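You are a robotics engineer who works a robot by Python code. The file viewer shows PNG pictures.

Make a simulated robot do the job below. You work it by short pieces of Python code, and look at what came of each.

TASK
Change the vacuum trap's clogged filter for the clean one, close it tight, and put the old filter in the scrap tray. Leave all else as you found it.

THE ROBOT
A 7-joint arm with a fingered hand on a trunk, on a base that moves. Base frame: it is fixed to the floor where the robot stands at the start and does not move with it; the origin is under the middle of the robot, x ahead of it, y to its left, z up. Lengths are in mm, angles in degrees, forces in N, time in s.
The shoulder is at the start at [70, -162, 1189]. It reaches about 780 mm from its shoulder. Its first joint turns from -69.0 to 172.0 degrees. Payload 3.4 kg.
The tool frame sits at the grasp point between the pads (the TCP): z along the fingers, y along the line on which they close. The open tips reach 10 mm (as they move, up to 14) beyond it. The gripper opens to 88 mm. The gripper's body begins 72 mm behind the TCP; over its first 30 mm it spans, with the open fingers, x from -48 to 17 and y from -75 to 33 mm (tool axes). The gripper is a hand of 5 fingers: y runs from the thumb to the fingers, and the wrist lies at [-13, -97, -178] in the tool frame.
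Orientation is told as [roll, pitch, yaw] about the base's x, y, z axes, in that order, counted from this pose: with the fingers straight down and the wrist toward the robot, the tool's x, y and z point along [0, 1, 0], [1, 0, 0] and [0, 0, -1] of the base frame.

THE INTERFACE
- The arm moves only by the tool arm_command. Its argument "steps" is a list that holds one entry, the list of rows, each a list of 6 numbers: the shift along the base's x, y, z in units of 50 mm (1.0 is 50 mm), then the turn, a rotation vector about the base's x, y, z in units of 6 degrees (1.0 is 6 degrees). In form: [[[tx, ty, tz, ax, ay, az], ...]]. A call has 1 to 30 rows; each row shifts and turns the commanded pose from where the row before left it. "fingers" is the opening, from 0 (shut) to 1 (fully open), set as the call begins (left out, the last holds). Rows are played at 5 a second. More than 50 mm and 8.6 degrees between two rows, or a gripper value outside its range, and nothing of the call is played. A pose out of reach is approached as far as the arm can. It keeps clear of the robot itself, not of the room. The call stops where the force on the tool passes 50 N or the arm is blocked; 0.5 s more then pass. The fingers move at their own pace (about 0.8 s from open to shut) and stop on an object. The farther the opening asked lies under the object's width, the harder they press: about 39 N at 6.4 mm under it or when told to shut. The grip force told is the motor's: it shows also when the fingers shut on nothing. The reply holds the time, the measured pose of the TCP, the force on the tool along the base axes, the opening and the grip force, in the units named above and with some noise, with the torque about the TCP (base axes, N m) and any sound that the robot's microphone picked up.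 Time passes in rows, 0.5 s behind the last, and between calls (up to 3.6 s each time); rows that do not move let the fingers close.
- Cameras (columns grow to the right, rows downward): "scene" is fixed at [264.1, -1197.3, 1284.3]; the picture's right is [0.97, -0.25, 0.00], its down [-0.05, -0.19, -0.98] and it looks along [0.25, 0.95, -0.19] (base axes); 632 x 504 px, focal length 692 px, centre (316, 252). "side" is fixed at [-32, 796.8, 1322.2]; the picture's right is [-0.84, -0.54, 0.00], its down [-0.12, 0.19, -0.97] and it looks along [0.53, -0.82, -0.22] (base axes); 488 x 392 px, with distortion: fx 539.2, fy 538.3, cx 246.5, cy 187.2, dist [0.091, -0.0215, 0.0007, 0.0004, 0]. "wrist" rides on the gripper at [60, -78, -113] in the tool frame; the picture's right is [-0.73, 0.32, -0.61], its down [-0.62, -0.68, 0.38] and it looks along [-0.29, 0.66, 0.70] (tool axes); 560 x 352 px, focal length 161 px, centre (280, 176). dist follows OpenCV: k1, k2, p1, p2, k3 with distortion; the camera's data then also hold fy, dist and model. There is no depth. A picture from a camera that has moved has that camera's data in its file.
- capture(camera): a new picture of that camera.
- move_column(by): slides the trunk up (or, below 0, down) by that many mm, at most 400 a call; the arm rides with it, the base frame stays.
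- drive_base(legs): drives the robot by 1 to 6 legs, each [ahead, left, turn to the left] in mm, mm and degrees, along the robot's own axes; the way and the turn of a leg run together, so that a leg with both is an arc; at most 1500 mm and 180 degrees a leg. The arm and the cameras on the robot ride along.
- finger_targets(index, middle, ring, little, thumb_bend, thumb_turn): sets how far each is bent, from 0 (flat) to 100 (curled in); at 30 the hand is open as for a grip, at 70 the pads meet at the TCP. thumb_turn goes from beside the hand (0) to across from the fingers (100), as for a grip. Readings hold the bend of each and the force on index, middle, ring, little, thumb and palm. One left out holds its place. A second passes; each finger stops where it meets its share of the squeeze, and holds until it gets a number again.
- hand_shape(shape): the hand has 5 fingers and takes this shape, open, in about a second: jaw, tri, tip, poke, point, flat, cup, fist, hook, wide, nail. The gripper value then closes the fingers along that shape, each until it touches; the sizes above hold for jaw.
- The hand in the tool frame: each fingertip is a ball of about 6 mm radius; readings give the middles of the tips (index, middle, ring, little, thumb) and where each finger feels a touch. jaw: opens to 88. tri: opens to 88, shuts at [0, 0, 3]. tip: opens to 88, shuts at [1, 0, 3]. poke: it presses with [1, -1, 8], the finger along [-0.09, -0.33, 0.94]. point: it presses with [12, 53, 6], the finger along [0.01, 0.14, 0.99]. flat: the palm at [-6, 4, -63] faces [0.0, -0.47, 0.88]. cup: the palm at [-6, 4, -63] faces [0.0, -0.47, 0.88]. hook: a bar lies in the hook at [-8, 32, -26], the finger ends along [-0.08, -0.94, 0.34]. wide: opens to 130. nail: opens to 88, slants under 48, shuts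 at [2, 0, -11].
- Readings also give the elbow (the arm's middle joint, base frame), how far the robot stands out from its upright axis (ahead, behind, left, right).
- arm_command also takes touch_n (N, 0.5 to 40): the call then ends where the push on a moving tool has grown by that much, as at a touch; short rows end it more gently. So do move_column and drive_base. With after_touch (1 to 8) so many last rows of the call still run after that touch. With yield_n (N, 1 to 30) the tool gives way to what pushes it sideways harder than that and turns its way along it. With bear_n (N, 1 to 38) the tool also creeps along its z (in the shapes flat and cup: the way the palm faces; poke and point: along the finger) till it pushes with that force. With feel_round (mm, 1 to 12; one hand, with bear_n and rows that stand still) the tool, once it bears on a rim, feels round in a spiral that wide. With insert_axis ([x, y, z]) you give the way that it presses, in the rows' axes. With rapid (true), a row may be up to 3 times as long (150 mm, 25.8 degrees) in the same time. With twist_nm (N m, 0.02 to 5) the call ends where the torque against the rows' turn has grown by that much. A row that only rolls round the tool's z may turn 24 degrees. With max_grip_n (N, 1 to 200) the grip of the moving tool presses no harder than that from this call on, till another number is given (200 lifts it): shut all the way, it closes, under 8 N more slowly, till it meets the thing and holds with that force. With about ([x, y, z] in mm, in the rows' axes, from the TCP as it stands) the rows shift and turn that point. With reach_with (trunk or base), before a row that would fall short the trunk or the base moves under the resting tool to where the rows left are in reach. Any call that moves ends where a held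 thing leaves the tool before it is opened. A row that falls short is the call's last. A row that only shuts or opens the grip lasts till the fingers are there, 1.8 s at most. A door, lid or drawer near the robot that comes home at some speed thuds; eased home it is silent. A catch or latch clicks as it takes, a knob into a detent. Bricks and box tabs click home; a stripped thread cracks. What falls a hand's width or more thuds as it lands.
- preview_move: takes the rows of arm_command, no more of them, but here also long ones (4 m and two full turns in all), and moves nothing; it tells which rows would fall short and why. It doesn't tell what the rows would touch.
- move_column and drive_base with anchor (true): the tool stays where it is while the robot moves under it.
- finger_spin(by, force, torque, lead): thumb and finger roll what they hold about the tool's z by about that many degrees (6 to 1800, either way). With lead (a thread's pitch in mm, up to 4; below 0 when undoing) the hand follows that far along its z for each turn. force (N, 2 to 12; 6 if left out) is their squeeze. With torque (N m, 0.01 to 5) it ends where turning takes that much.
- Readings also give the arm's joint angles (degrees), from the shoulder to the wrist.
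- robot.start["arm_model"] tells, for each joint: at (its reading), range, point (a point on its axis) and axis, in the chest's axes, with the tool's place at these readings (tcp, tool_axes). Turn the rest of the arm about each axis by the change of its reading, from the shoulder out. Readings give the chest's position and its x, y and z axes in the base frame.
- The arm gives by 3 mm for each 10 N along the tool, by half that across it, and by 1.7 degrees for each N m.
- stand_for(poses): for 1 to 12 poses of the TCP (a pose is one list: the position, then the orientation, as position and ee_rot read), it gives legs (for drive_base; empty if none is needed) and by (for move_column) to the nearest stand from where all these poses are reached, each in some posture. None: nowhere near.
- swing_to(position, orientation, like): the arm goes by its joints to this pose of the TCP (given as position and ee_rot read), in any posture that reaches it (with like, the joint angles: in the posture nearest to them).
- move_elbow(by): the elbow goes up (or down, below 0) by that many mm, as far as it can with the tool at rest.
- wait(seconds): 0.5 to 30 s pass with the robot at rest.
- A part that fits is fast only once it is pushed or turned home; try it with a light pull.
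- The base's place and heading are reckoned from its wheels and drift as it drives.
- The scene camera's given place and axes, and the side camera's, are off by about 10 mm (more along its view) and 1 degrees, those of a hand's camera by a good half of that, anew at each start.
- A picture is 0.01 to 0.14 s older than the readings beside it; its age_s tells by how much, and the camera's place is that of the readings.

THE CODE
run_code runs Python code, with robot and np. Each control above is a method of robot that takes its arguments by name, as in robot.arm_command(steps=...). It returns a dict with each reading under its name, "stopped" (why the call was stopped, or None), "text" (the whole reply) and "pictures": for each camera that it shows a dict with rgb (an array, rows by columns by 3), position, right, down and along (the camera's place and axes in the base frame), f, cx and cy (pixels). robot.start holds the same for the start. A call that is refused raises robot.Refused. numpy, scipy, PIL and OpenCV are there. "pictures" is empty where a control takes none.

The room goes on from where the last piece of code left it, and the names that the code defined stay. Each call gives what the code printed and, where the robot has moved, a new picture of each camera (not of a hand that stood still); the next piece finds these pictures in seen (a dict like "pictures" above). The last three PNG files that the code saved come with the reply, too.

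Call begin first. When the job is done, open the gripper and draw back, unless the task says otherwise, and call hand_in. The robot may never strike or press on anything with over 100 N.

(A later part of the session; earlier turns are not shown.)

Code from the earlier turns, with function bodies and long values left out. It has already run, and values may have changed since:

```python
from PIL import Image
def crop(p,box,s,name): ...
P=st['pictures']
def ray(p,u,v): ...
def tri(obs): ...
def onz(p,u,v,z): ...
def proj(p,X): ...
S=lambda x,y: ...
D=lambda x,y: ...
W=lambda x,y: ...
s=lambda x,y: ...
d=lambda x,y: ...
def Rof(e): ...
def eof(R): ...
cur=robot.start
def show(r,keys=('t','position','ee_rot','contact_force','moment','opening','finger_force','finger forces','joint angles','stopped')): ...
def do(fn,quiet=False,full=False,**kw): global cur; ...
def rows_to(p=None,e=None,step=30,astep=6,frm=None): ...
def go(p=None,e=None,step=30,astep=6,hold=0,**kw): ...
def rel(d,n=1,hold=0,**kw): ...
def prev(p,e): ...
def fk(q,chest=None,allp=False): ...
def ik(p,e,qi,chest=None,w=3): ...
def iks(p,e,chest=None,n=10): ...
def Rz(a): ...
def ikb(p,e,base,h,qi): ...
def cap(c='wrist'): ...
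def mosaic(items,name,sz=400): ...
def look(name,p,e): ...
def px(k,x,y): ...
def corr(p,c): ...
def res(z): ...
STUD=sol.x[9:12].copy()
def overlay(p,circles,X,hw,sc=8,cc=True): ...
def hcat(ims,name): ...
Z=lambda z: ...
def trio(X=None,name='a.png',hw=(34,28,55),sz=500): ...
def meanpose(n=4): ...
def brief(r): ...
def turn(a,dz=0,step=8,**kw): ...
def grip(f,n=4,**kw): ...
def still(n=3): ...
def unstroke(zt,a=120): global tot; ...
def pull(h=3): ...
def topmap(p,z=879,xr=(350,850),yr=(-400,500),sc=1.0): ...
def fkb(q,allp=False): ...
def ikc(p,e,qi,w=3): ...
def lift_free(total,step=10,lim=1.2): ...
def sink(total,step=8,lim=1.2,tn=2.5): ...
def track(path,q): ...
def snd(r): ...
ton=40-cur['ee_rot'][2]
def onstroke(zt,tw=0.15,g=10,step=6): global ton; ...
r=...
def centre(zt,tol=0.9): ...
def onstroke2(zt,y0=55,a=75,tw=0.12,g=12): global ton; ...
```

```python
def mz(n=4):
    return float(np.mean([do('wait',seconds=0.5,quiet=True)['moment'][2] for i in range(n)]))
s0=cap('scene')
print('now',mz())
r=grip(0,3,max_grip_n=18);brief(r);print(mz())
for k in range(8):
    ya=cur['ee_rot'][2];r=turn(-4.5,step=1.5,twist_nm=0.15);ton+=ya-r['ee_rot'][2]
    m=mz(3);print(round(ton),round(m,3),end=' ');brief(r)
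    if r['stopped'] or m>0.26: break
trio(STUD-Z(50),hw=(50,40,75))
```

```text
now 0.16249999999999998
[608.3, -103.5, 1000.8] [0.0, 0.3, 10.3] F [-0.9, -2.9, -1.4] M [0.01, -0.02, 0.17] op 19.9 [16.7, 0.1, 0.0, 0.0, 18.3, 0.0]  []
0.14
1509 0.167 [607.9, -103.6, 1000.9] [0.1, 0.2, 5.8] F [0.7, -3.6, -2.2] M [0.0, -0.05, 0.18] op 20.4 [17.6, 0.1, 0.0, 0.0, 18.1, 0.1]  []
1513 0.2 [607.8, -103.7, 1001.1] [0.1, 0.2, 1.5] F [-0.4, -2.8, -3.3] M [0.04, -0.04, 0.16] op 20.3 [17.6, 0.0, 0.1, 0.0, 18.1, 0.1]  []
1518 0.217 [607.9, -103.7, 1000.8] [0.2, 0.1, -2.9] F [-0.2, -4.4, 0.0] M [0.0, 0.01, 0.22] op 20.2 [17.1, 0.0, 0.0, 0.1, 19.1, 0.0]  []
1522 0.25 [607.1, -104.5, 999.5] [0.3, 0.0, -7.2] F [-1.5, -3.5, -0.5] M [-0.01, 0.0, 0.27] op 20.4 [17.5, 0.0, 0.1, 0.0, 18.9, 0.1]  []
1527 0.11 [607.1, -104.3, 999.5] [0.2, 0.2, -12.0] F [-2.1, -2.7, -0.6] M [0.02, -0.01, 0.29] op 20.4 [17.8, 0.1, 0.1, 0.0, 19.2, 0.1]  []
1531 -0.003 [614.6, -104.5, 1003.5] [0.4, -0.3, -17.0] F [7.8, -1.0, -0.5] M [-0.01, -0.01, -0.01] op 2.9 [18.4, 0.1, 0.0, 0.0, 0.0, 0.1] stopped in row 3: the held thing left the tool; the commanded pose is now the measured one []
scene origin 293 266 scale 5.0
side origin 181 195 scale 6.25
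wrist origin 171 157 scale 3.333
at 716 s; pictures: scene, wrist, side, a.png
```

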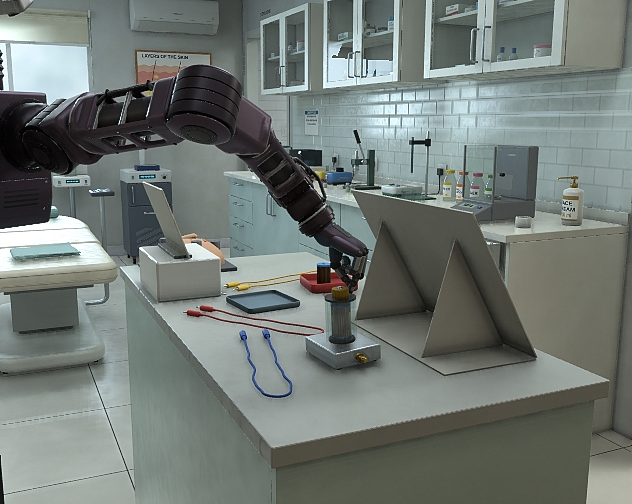

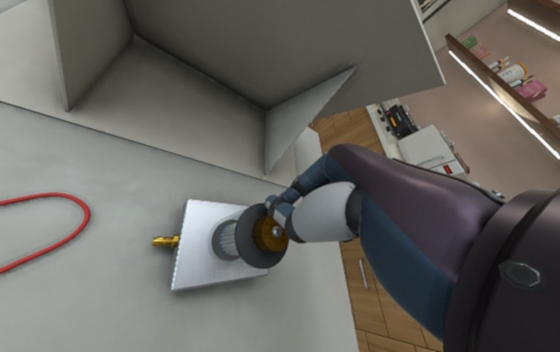

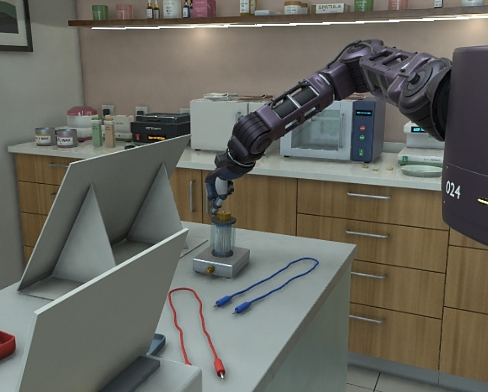

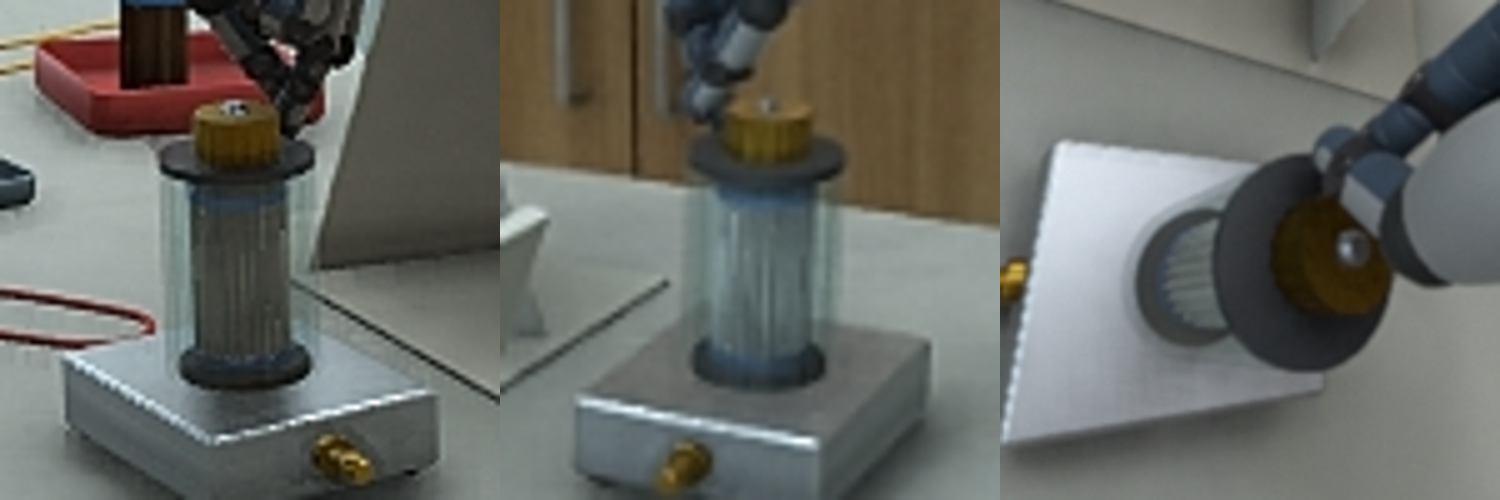

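```python
print(cur['text'])
r=do('wait',seconds=0.5,full=True)
```

```text
t: 716.0
position: [614.7, -104.7, 1003.9]
ee_rot: [0.4, -0.3, -17.0]
contact_force: [9.1, -1.5, -0.8]
mean force: [8.4, -1.06, -0.04]
moment: [0.02, -0.04, -0.01]
opening: 1.1
finger_force: 18.3
shape: tip
bend: [70.0, 100.0, 100.0, 100.0, 76.0, 98.0]
finger forces: [18.8, 0.1, 0.0, 0.0, 0.0, 0.1]
fingertips: [[1.0, 3.1, 3.3], [-7.5, -1.8, -50.0], [-20.9, -3.4, -55.2], [-30.9, -5.1, -58.9], [9.6, 5.8, -3.3]]
touch: [[3.4, 2.7, 0.5], -, -, -, -]
joint angles: [34.6, 103.5, -62.1, 111.4, 47.3, -56.2, 95.0]
elbow: [356.1, -255.6, 1307.8]
trunk travel left (down, up): [-747.0, 193.0]
robot x, y, heading: [-5.4, 48.1, 43.5]
stands out: [378.0, 261.0, 261.0, 581.0]
chest position: [-1.3, 45.7, 1260.7]
chest axes: [[0.7257, 0.6881, -0.001], [-0.688, 0.7257, 0.0042], [0.0036, -0.0024, 1.0]]
stops so far: 2
t: 716.5
position: [614.7, -104.7, 1003.9]
ee_rot: [0.4, -0.3, -17.0]
contact_force: [8.7, -1.8, 0.0]
mean force: [8.22, -1.94, -0.47]
moment: [0.03, -0.02, -0.05]
opening: 1.1
finger_force: 18.3
shape: tip
bend: [70.0, 100.0, 100.0, 100.0, 76.0, 98.0]
finger forces: [18.6, 0.1, 0.0, 0.0, 0.0, 0.0]
fingertips: [[1.0, 3.1, 3.3], [-7.5, -1.8, -50.0], [-20.9, -3.4, -55.2], [-30.9, -5.1, -58.9], [9.6, 5.8, -3.3]]
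touch: [[2.7, 3.7, 1.4], -, -, -, -]
joint angles: [34.6, 103.5, -62.1, 111.4, 47.3, -56.2, 95.0]
elbow: [356.1, -255.6, 1307.8]
trunk travel left (down, up): [-747.0, 193.0]
robot x, y, heading: [-5.5, 48.1, 43.5]
stands out: [378.0, 261.0, 261.0, 581.0]
chest position: [-1.3, 45.7, 1260.7]
chest axes: [[0.7257, 0.6881, -0.001], [-0.6881, 0.7256, 0.0042], [0.0036, -0.0024, 1.0]]
stops so far: 2
at 716 s; pictures: scene, wrist, side
```

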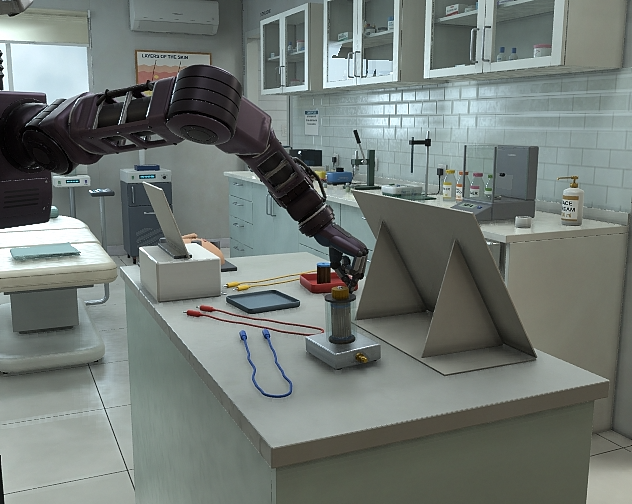

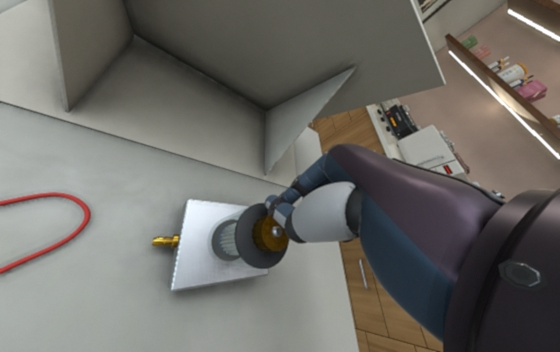

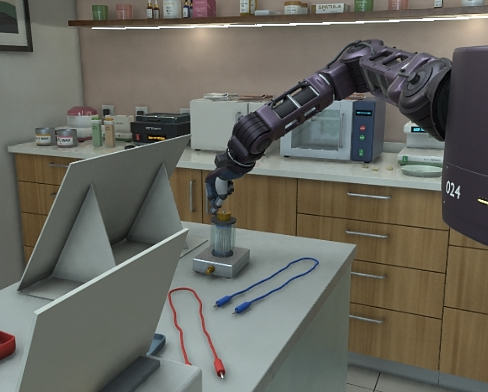

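```python
for k in range(5):
    r=rel([4,-0.5,0.6],n=4,hold=2,quiet=True);brief(r);print('   ',r.get('mean force'),snd(r))
trio(STUD-Z(50),hw=(50,40,75))
```

```text
[618.6, -104.0, 1003.9] [0.4, -0.2, -17.0] F [7.0, -1.1, -2.1] M [0.0, -0.01, 0.05] op 0.9 [0.1, 0.0, 0.1, 0.0, 0.0, 0.0]  []
    [6.92, -0.2, -3.28] []
[622.3, -103.9, 1003.0] [0.4, -0.2, -17.0] F [4.7, -0.4, -2.0] M [0.01, 0.0, -0.05] op 0.8 [0.0, 0.1, 0.0, 0.1, 0.0, 0.0]  []
    [5.35, -0.28, -2.7] []
[623.3, -103.1, 1004.1] [0.3, -0.1, -17.1] F [2.8, -0.3, -1.0] M [0.01, -0.03, -0.01] op 0.6 [0.2, 0.0, 0.0, 0.1, 0.0, 0.0]  []
    [2.55, -0.06, -1.12] []
[627.1, -105.3, 1004.2] [0.2, 0.0, -17.0] F [-0.2, -0.1, 0.3] M [-0.02, 0.04, -0.04] op 0.4 [0.0, 0.0, 0.1, 0.0, 0.0, 0.0]  []
    [-0.04, -0.17, -0.31] []
[631.4, -105.3, 1004.2] [0.2, -0.1, -17.0] F [0.2, 0.2, 1.1] M [0.01, 0.04, -0.02] op 0.4 [0.0, 0.1, 0.0, 0.0, 0.0, 0.1]  []
    [-0.02, -0.48, 0.11] []
scene origin 293 266 scale 5.0
side origin 181 195 scale 6.25
wrist origin 167 172 scale 3.333
at 724 s; pictures: scene, wrist, side, a.png
```

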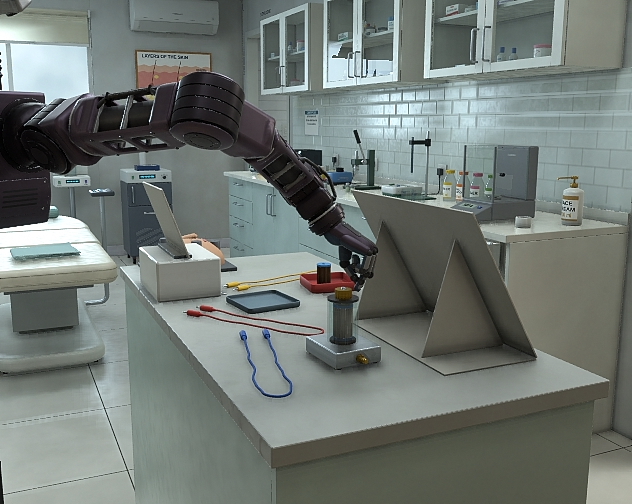

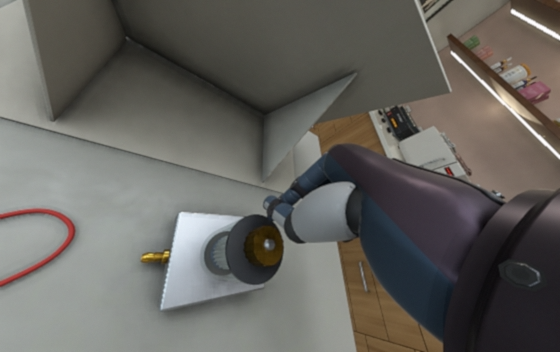

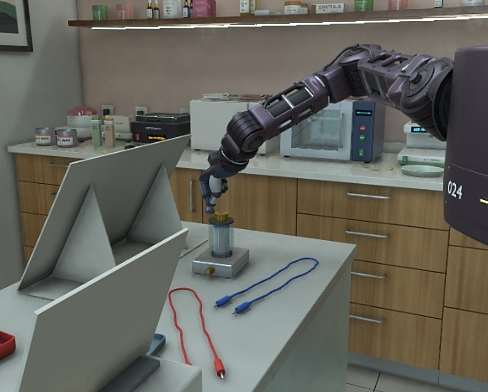

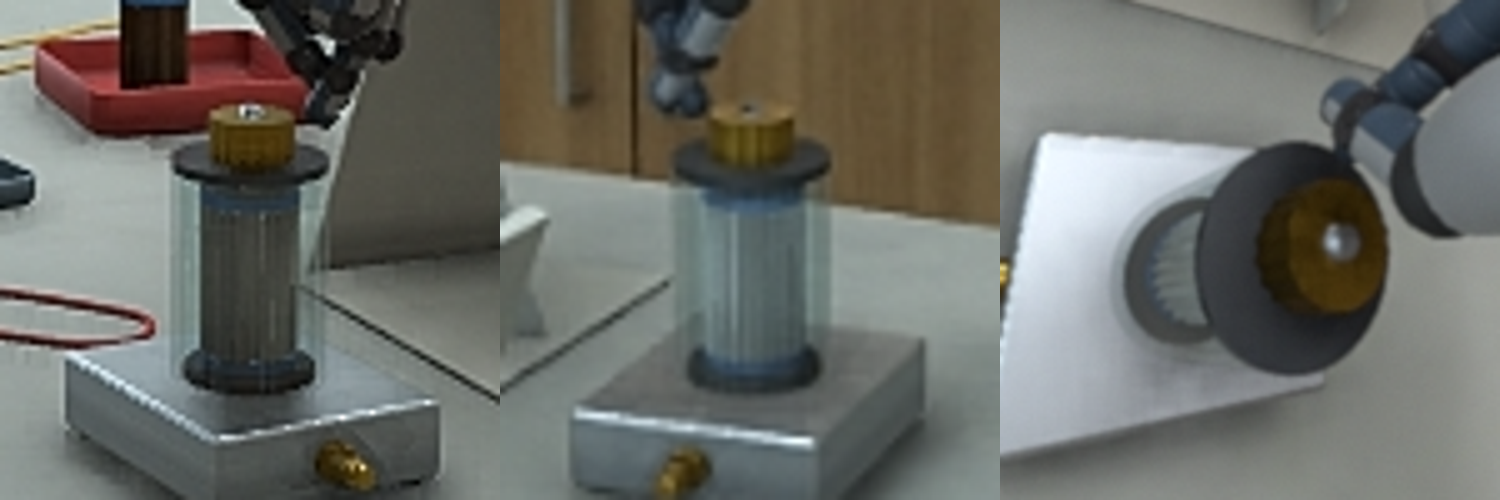

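```python
rel([0,0,45],n=6,touch_n=3)
grip(0.5,5,max_grip_n=12)
r=do('hand_shape',shape='tri',quiet=True)
go([607,-103.6,1040],[0,0,25],hold=2,fingers=0.48)
go([607,-103.6,1000],[0,0,25],step=7,hold=2,touch_n=2)
r=centre(999.5);brief(r)
r=grip(0,8,max_grip_n=7);brief(r);print(r['fingertips'],r.get('touch'))
trio(STUD,hw=(22,18,40))
```

```text
t: 726.0 | position: [631.1, -105.7, 1049.0] | ee_rot: [0.2, -0.1, -17.0] | contact_force: [-1.4, 0.6, 0.0] | moment: [-0.03, 0.02, -0.02] | opening: 0.4 | finger_force: 18.2 | finger forces: [0.0, 0.1, 0.0, 0.0, 0.0, 0.0] | joint angles: [36.6, 104.8, -55.3, 108.0, 56.3, -59.7, 84.4] | stopped: None
t: 731.3 | position: [607.4, -106.1, 1039.8] | ee_rot: [-0.3, -0.2, 24.9] | contact_force: [0.3, 0.8, 0.3] | moment: [-0.02, 0.02, -0.01] | opening: 41.6 | finger_force: 0.0 | finger forces: [0.1, 0.0, 0.0, 0.0, 0.0, 0.0] | joint angles: [30.0, 114.5, -63.2, 105.7, 85.1, -20.6, 27.4] | stopped: None
t: 733.4 | position: [606.0, -100.6, 999.9] | ee_rot: [0.6, -0.2, 25.0] | contact_force: [-0.3, 0.9, 0.1] | moment: [0.01, 0.01, 0.02] | opening: 41.6 | finger_force: 0.1 | finger forces: [0.0, 0.1, 0.0, 0.0, 0.0, 0.0] | joint angles: [29.7, 109.9, -67.2, 104.1, 74.9, -17.2, 35.8] | stopped: None
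[607.2, -104.0, 999.9] [0.5, -0.1, 24.8] F [-0.2, -0.3, -0.4] M [-0.02, 0.0, -0.02] op 41.6 [0.1, 0.1, 0.0, 0.1, 0.0, 0.0]  []
[607.3, -103.5, 1000.0] [0.5, -0.1, 24.8] F [1.2, 1.6, 0.5] M [0.03, 0.0, 0.0] op 21.6 [3.5, 1.8, 0.0, 0.0, 4.0, 0.0]  []
[[6.3, 16.7, 3.6], [-8.4, 15.9, 2.4], [-20.4, -4.8, -52.9], [-31.4, -5.1, -58.1], [-0.8, -20.3, 3.2]] [[5.3, 13.1, 3.5], [-4.8, 11.9, 3.0], None, None, [-0.3, -14.3, 3.2]]
scene origin 321 266 scale 11.364
side origin 203 194 scale 13.889
wrist origin 240 174 scale 6.25
at 739 s; pictures: scene, wrist, side, a.png
```

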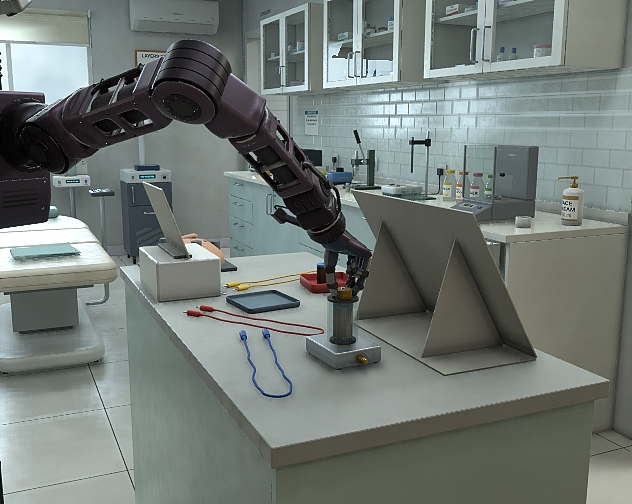

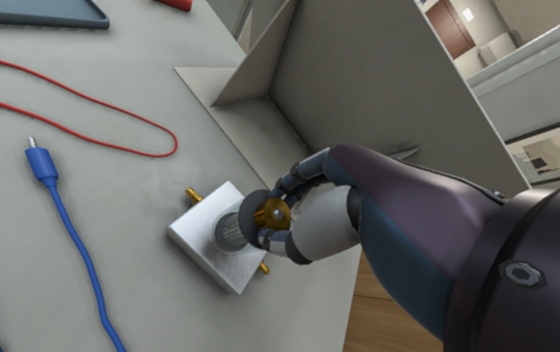

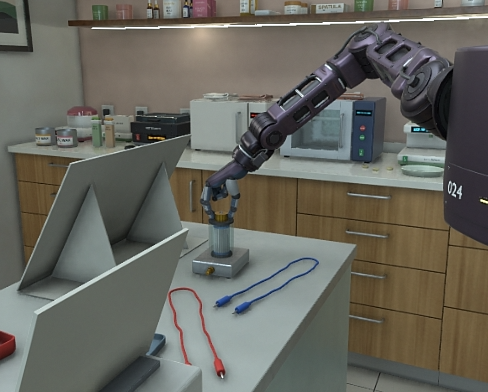

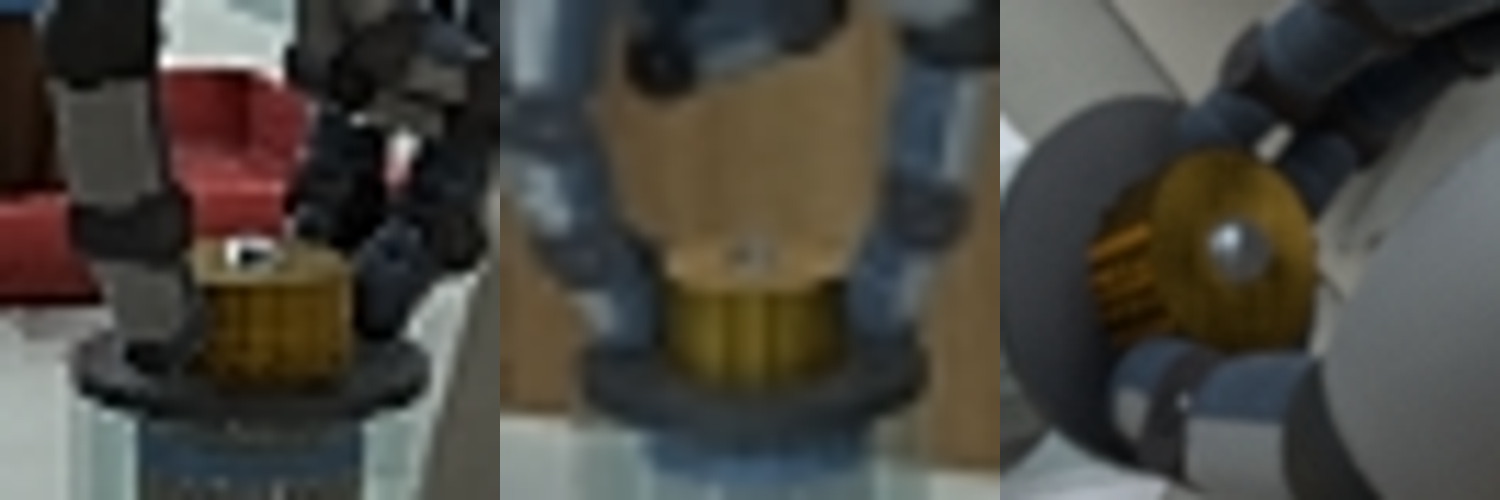

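```python
r=grip(0,3,max_grip_n=14);brief(r)
prevm=0
for k in range(9):
    r=turn(-3,step=1.5,twist_nm=0.15);m=r['moment'][2];print(3*(k+1),end=' ');brief(r)
    if r['stopped'] or m>0.2 or (m+prevm)/2>0.16 or np.linalg.norm(r['contact_force'][:2])>5.5: break
    prevm=m
brief(grip(0.5,4))
trio(STUD-Z(50),hw=(50,40,75))
```

```text
[607.3, -103.8, 999.6] [0.5, -0.1, 24.8] F [0.5, 1.7, 0.1] M [0.0, -0.02, -0.03] op 22.9 [5.6, 3.5, 0.0, 0.0, 8.6, 0.1]  []
3 [607.5, -103.4, 999.8] [0.4, 0.0, 22.1] F [-1.1, 1.1, 0.3] M [0.02, 0.0, 0.05] op 23.2 [6.5, 4.0, 0.0, 0.0, 10.5, 0.0]  []
6 [607.4, -103.6, 999.8] [0.0, -0.2, 19.2] F [0.0, 1.7, 0.0] M [0.04, -0.02, 0.06] op 20.7 [8.5, 4.8, 0.0, 0.0, 12.3, 0.0]  []
9 [607.0, -103.6, 999.5] [0.2, -0.1, 16.4] F [-0.6, 0.0, -1.4] M [0.01, -0.01, 0.1] op 20.1 [7.0, 4.4, 0.1, 0.1, 13.2, 0.1]  []
12 [606.9, -103.3, 999.3] [0.3, -0.2, 13.3] F [-1.3, 0.9, -0.9] M [0.02, -0.01, 0.19] op 20.3 [7.8, 4.4, 0.0, 0.1, 14.0, 0.1]  []
15 [606.8, -104.0, 999.2] [0.2, -0.2, 10.1] F [0.8, -0.6, 1.5] M [0.0, -0.03, 0.14] op 20.0 [9.2, 4.3, 0.0, 0.0, 14.0, 0.0]  []
[607.0, -103.6, 998.6] [0.3, -0.2, 10.0] F [-0.3, -0.7, -0.7] M [-0.01, 0.02, -0.02] op 44.5 [0.1, 0.0, 0.1, 0.0, 0.1, 0.0]  []
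scene origin 293 266 scale 5.0
side origin 181 195 scale 6.25
wrist origin 175 150 scale 3.333
at 746 s; pictures: scene, wrist, side, a.png
```

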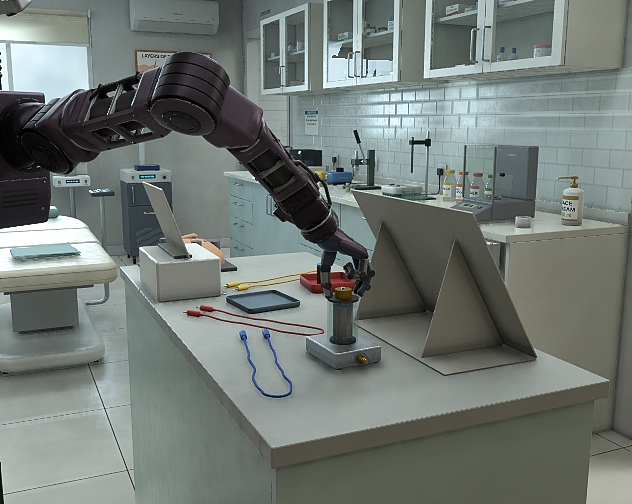

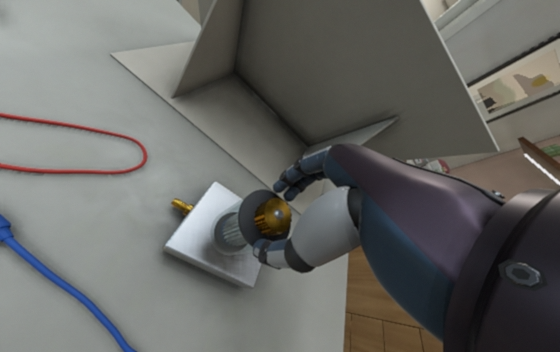

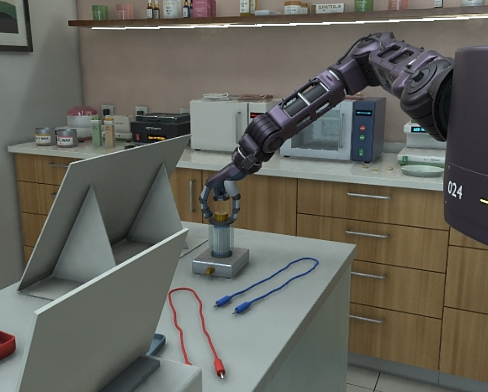

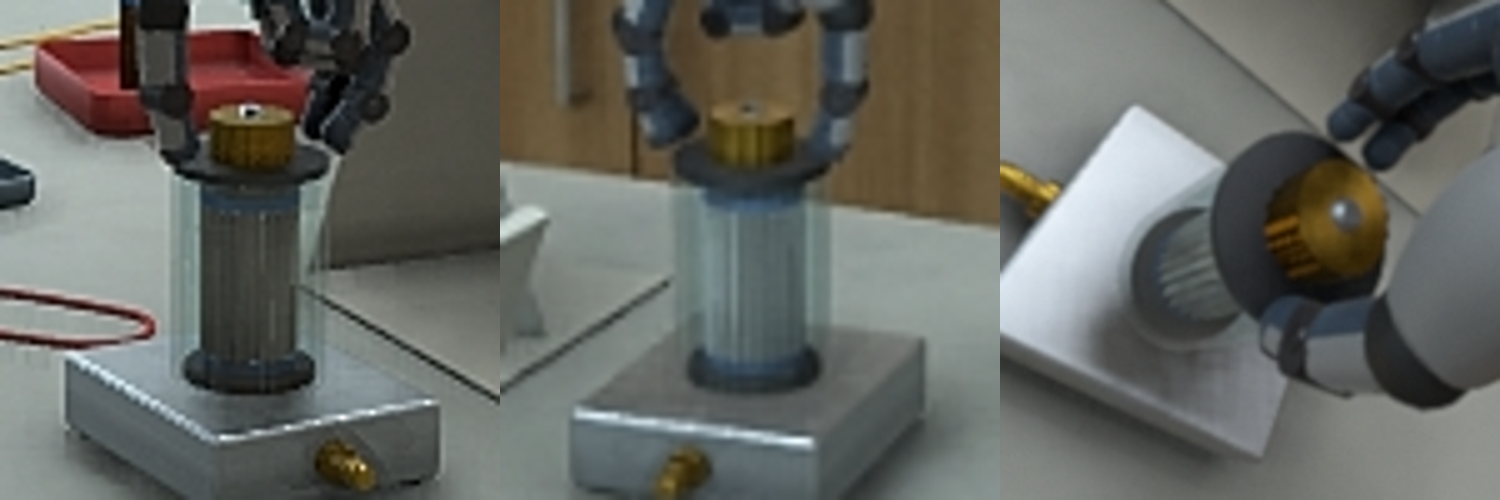

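```python
rel([0,0,70],n=8,touch_n=3)
do('hand_shape',shape='jaw',quiet=True)
go([540,-90,1130],[0,0,25],step=20,fingers=1.0,hold=2)
a=P['scene'];b=cap('scene')
hcat([Image.fromarray(x['rgb']).crop((130,240,430,410)).resize((900,510),Image.LANCZOS) for x in(a,b)],'a.png')
hcat([Image.fromarray(x['rgb']).crop((300,255,390,375)).resize((630,840),Image.LANCZOS) for x in(a,b)],'b.png')
a=P['side'];b=cap('side')
hcat([Image.fromarray(x['rgb']).crop((150,195,340,392)).resize((665,690),Image.LANCZOS) for x in(a,b)],'c.png')
```

```text
t: 749.3 | position: [607.1, -104.5, 1069.5] | ee_rot: [0.3, -0.2, 10.0] | contact_force: [-0.1, 0.0, -0.4] | moment: [-0.03, 0.04, 0.01] | opening: 44.5 | finger_force: 0.0 | finger forces: [0.0, 0.0, 0.0, 0.1, 0.0, 0.0] | joint angles: [37.1, 115.3, -60.9, 111.0, 69.6, -35.8, 54.3] | stopped: None
t: 752.0 | position: [539.7, -89.1, 1129.8] | ee_rot: [-0.1, -0.1, 24.9] | contact_force: [0.6, 0.1, 0.1] | moment: [0.03, -0.01, 0.02] | opening: 82.6 | finger_force: 0.0 | finger forces: [0.1, 0.1, 0.0, 0.0, 0.1, 0.0] | joint angles: [42.5, 129.7, -58.8, 122.7, 92.8, -33.7, 27.5] | stopped: None
at 752 s; pictures: scene, wrist, side, a.png, b.png, c.png
```

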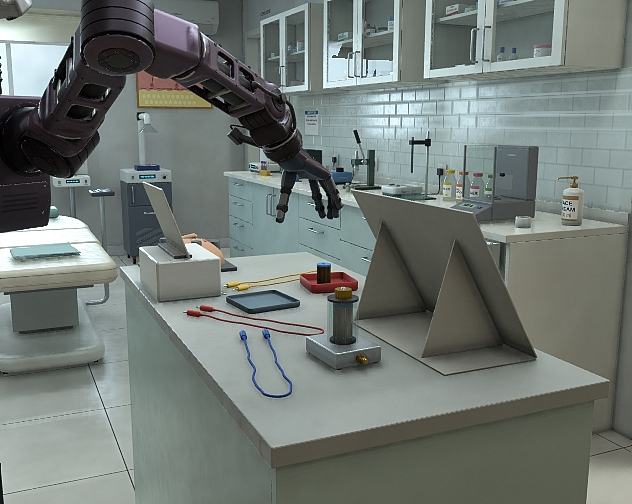

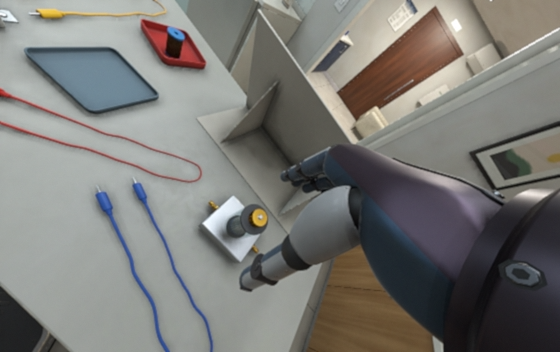

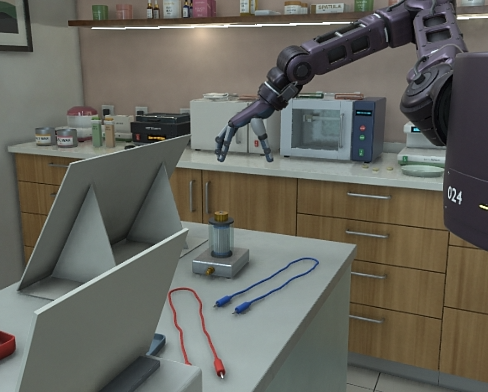

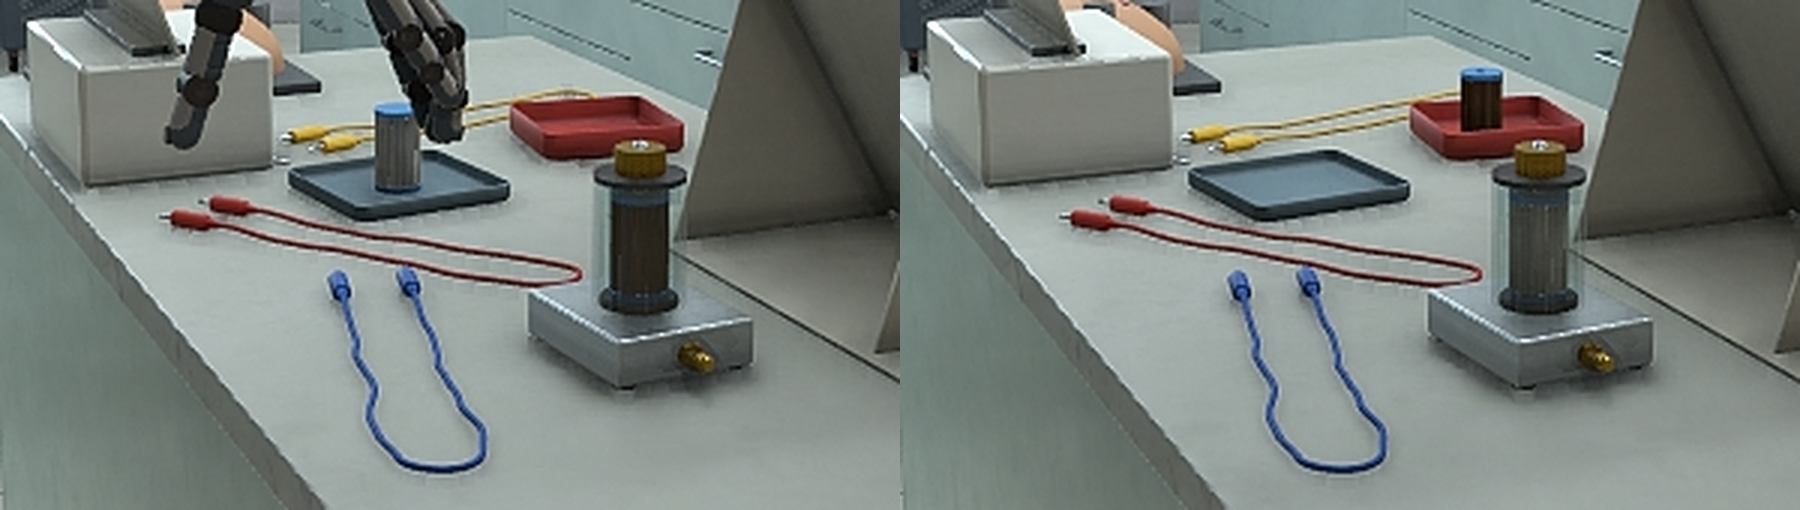

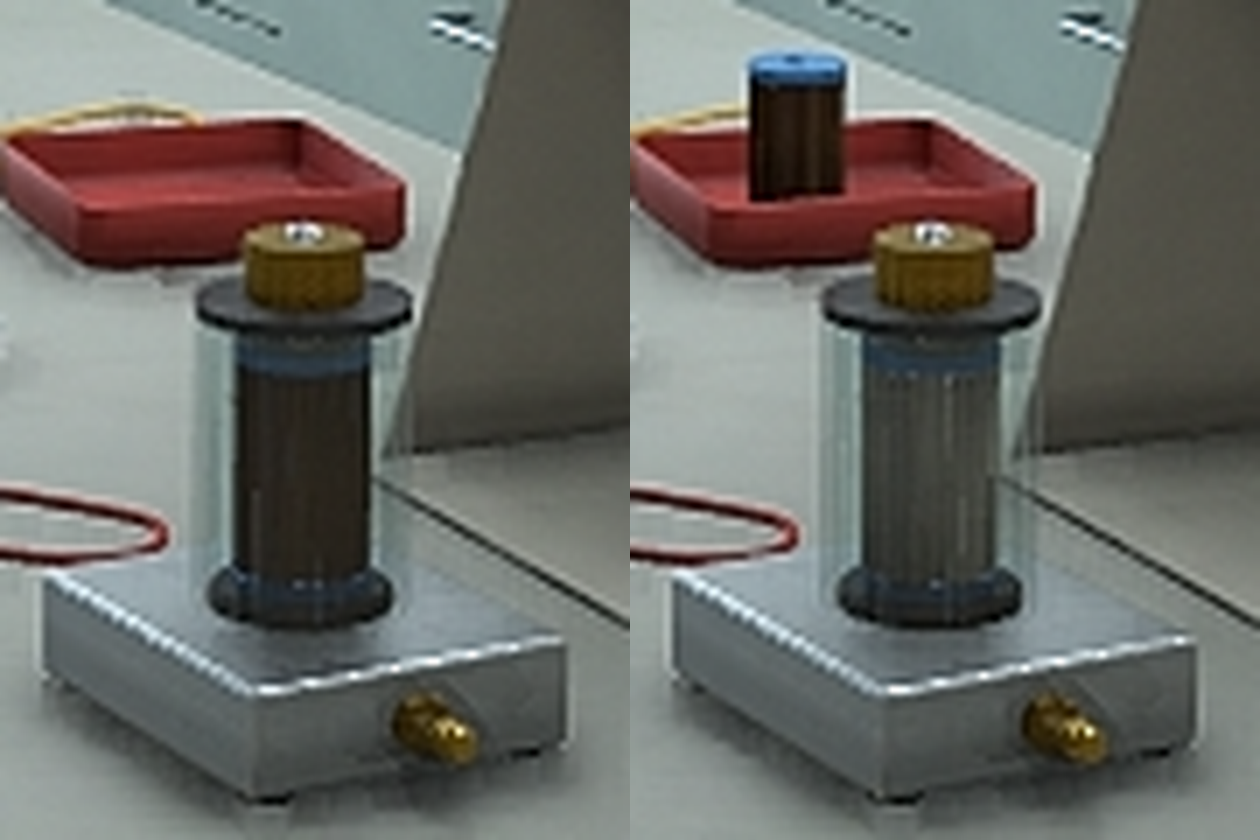

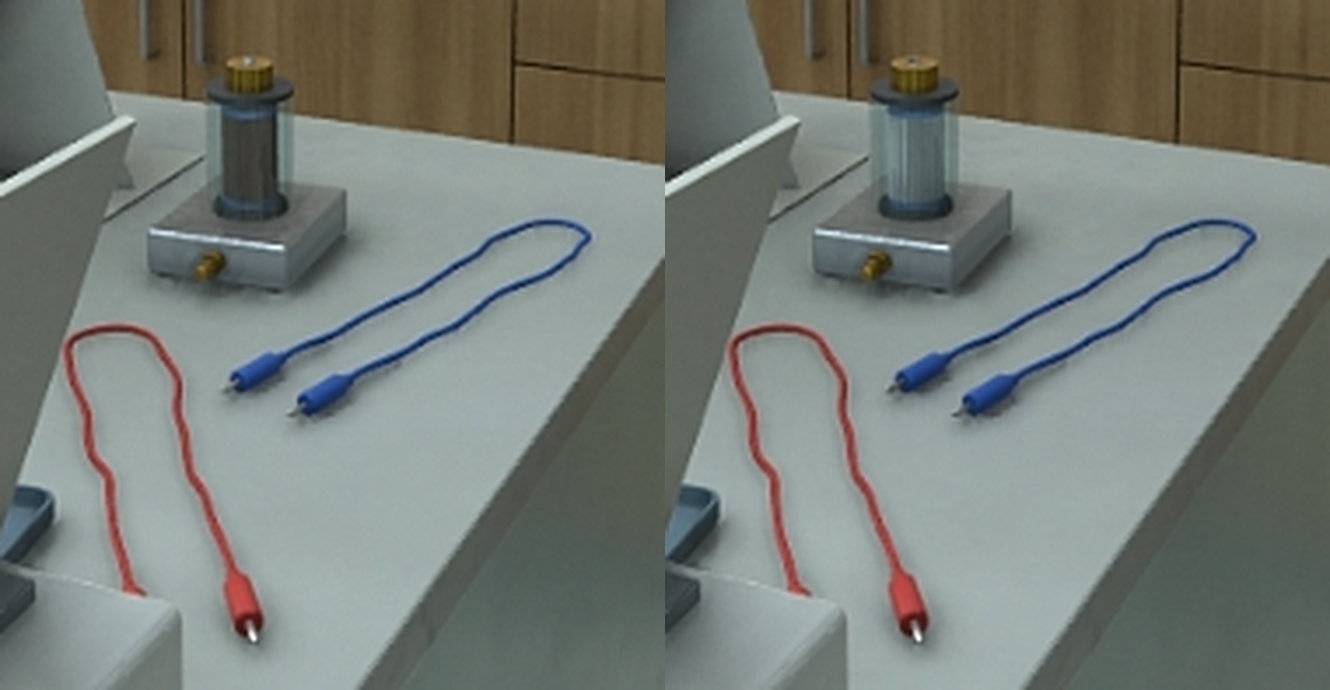

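Request:
hand_in()

```text
Handed in.
```

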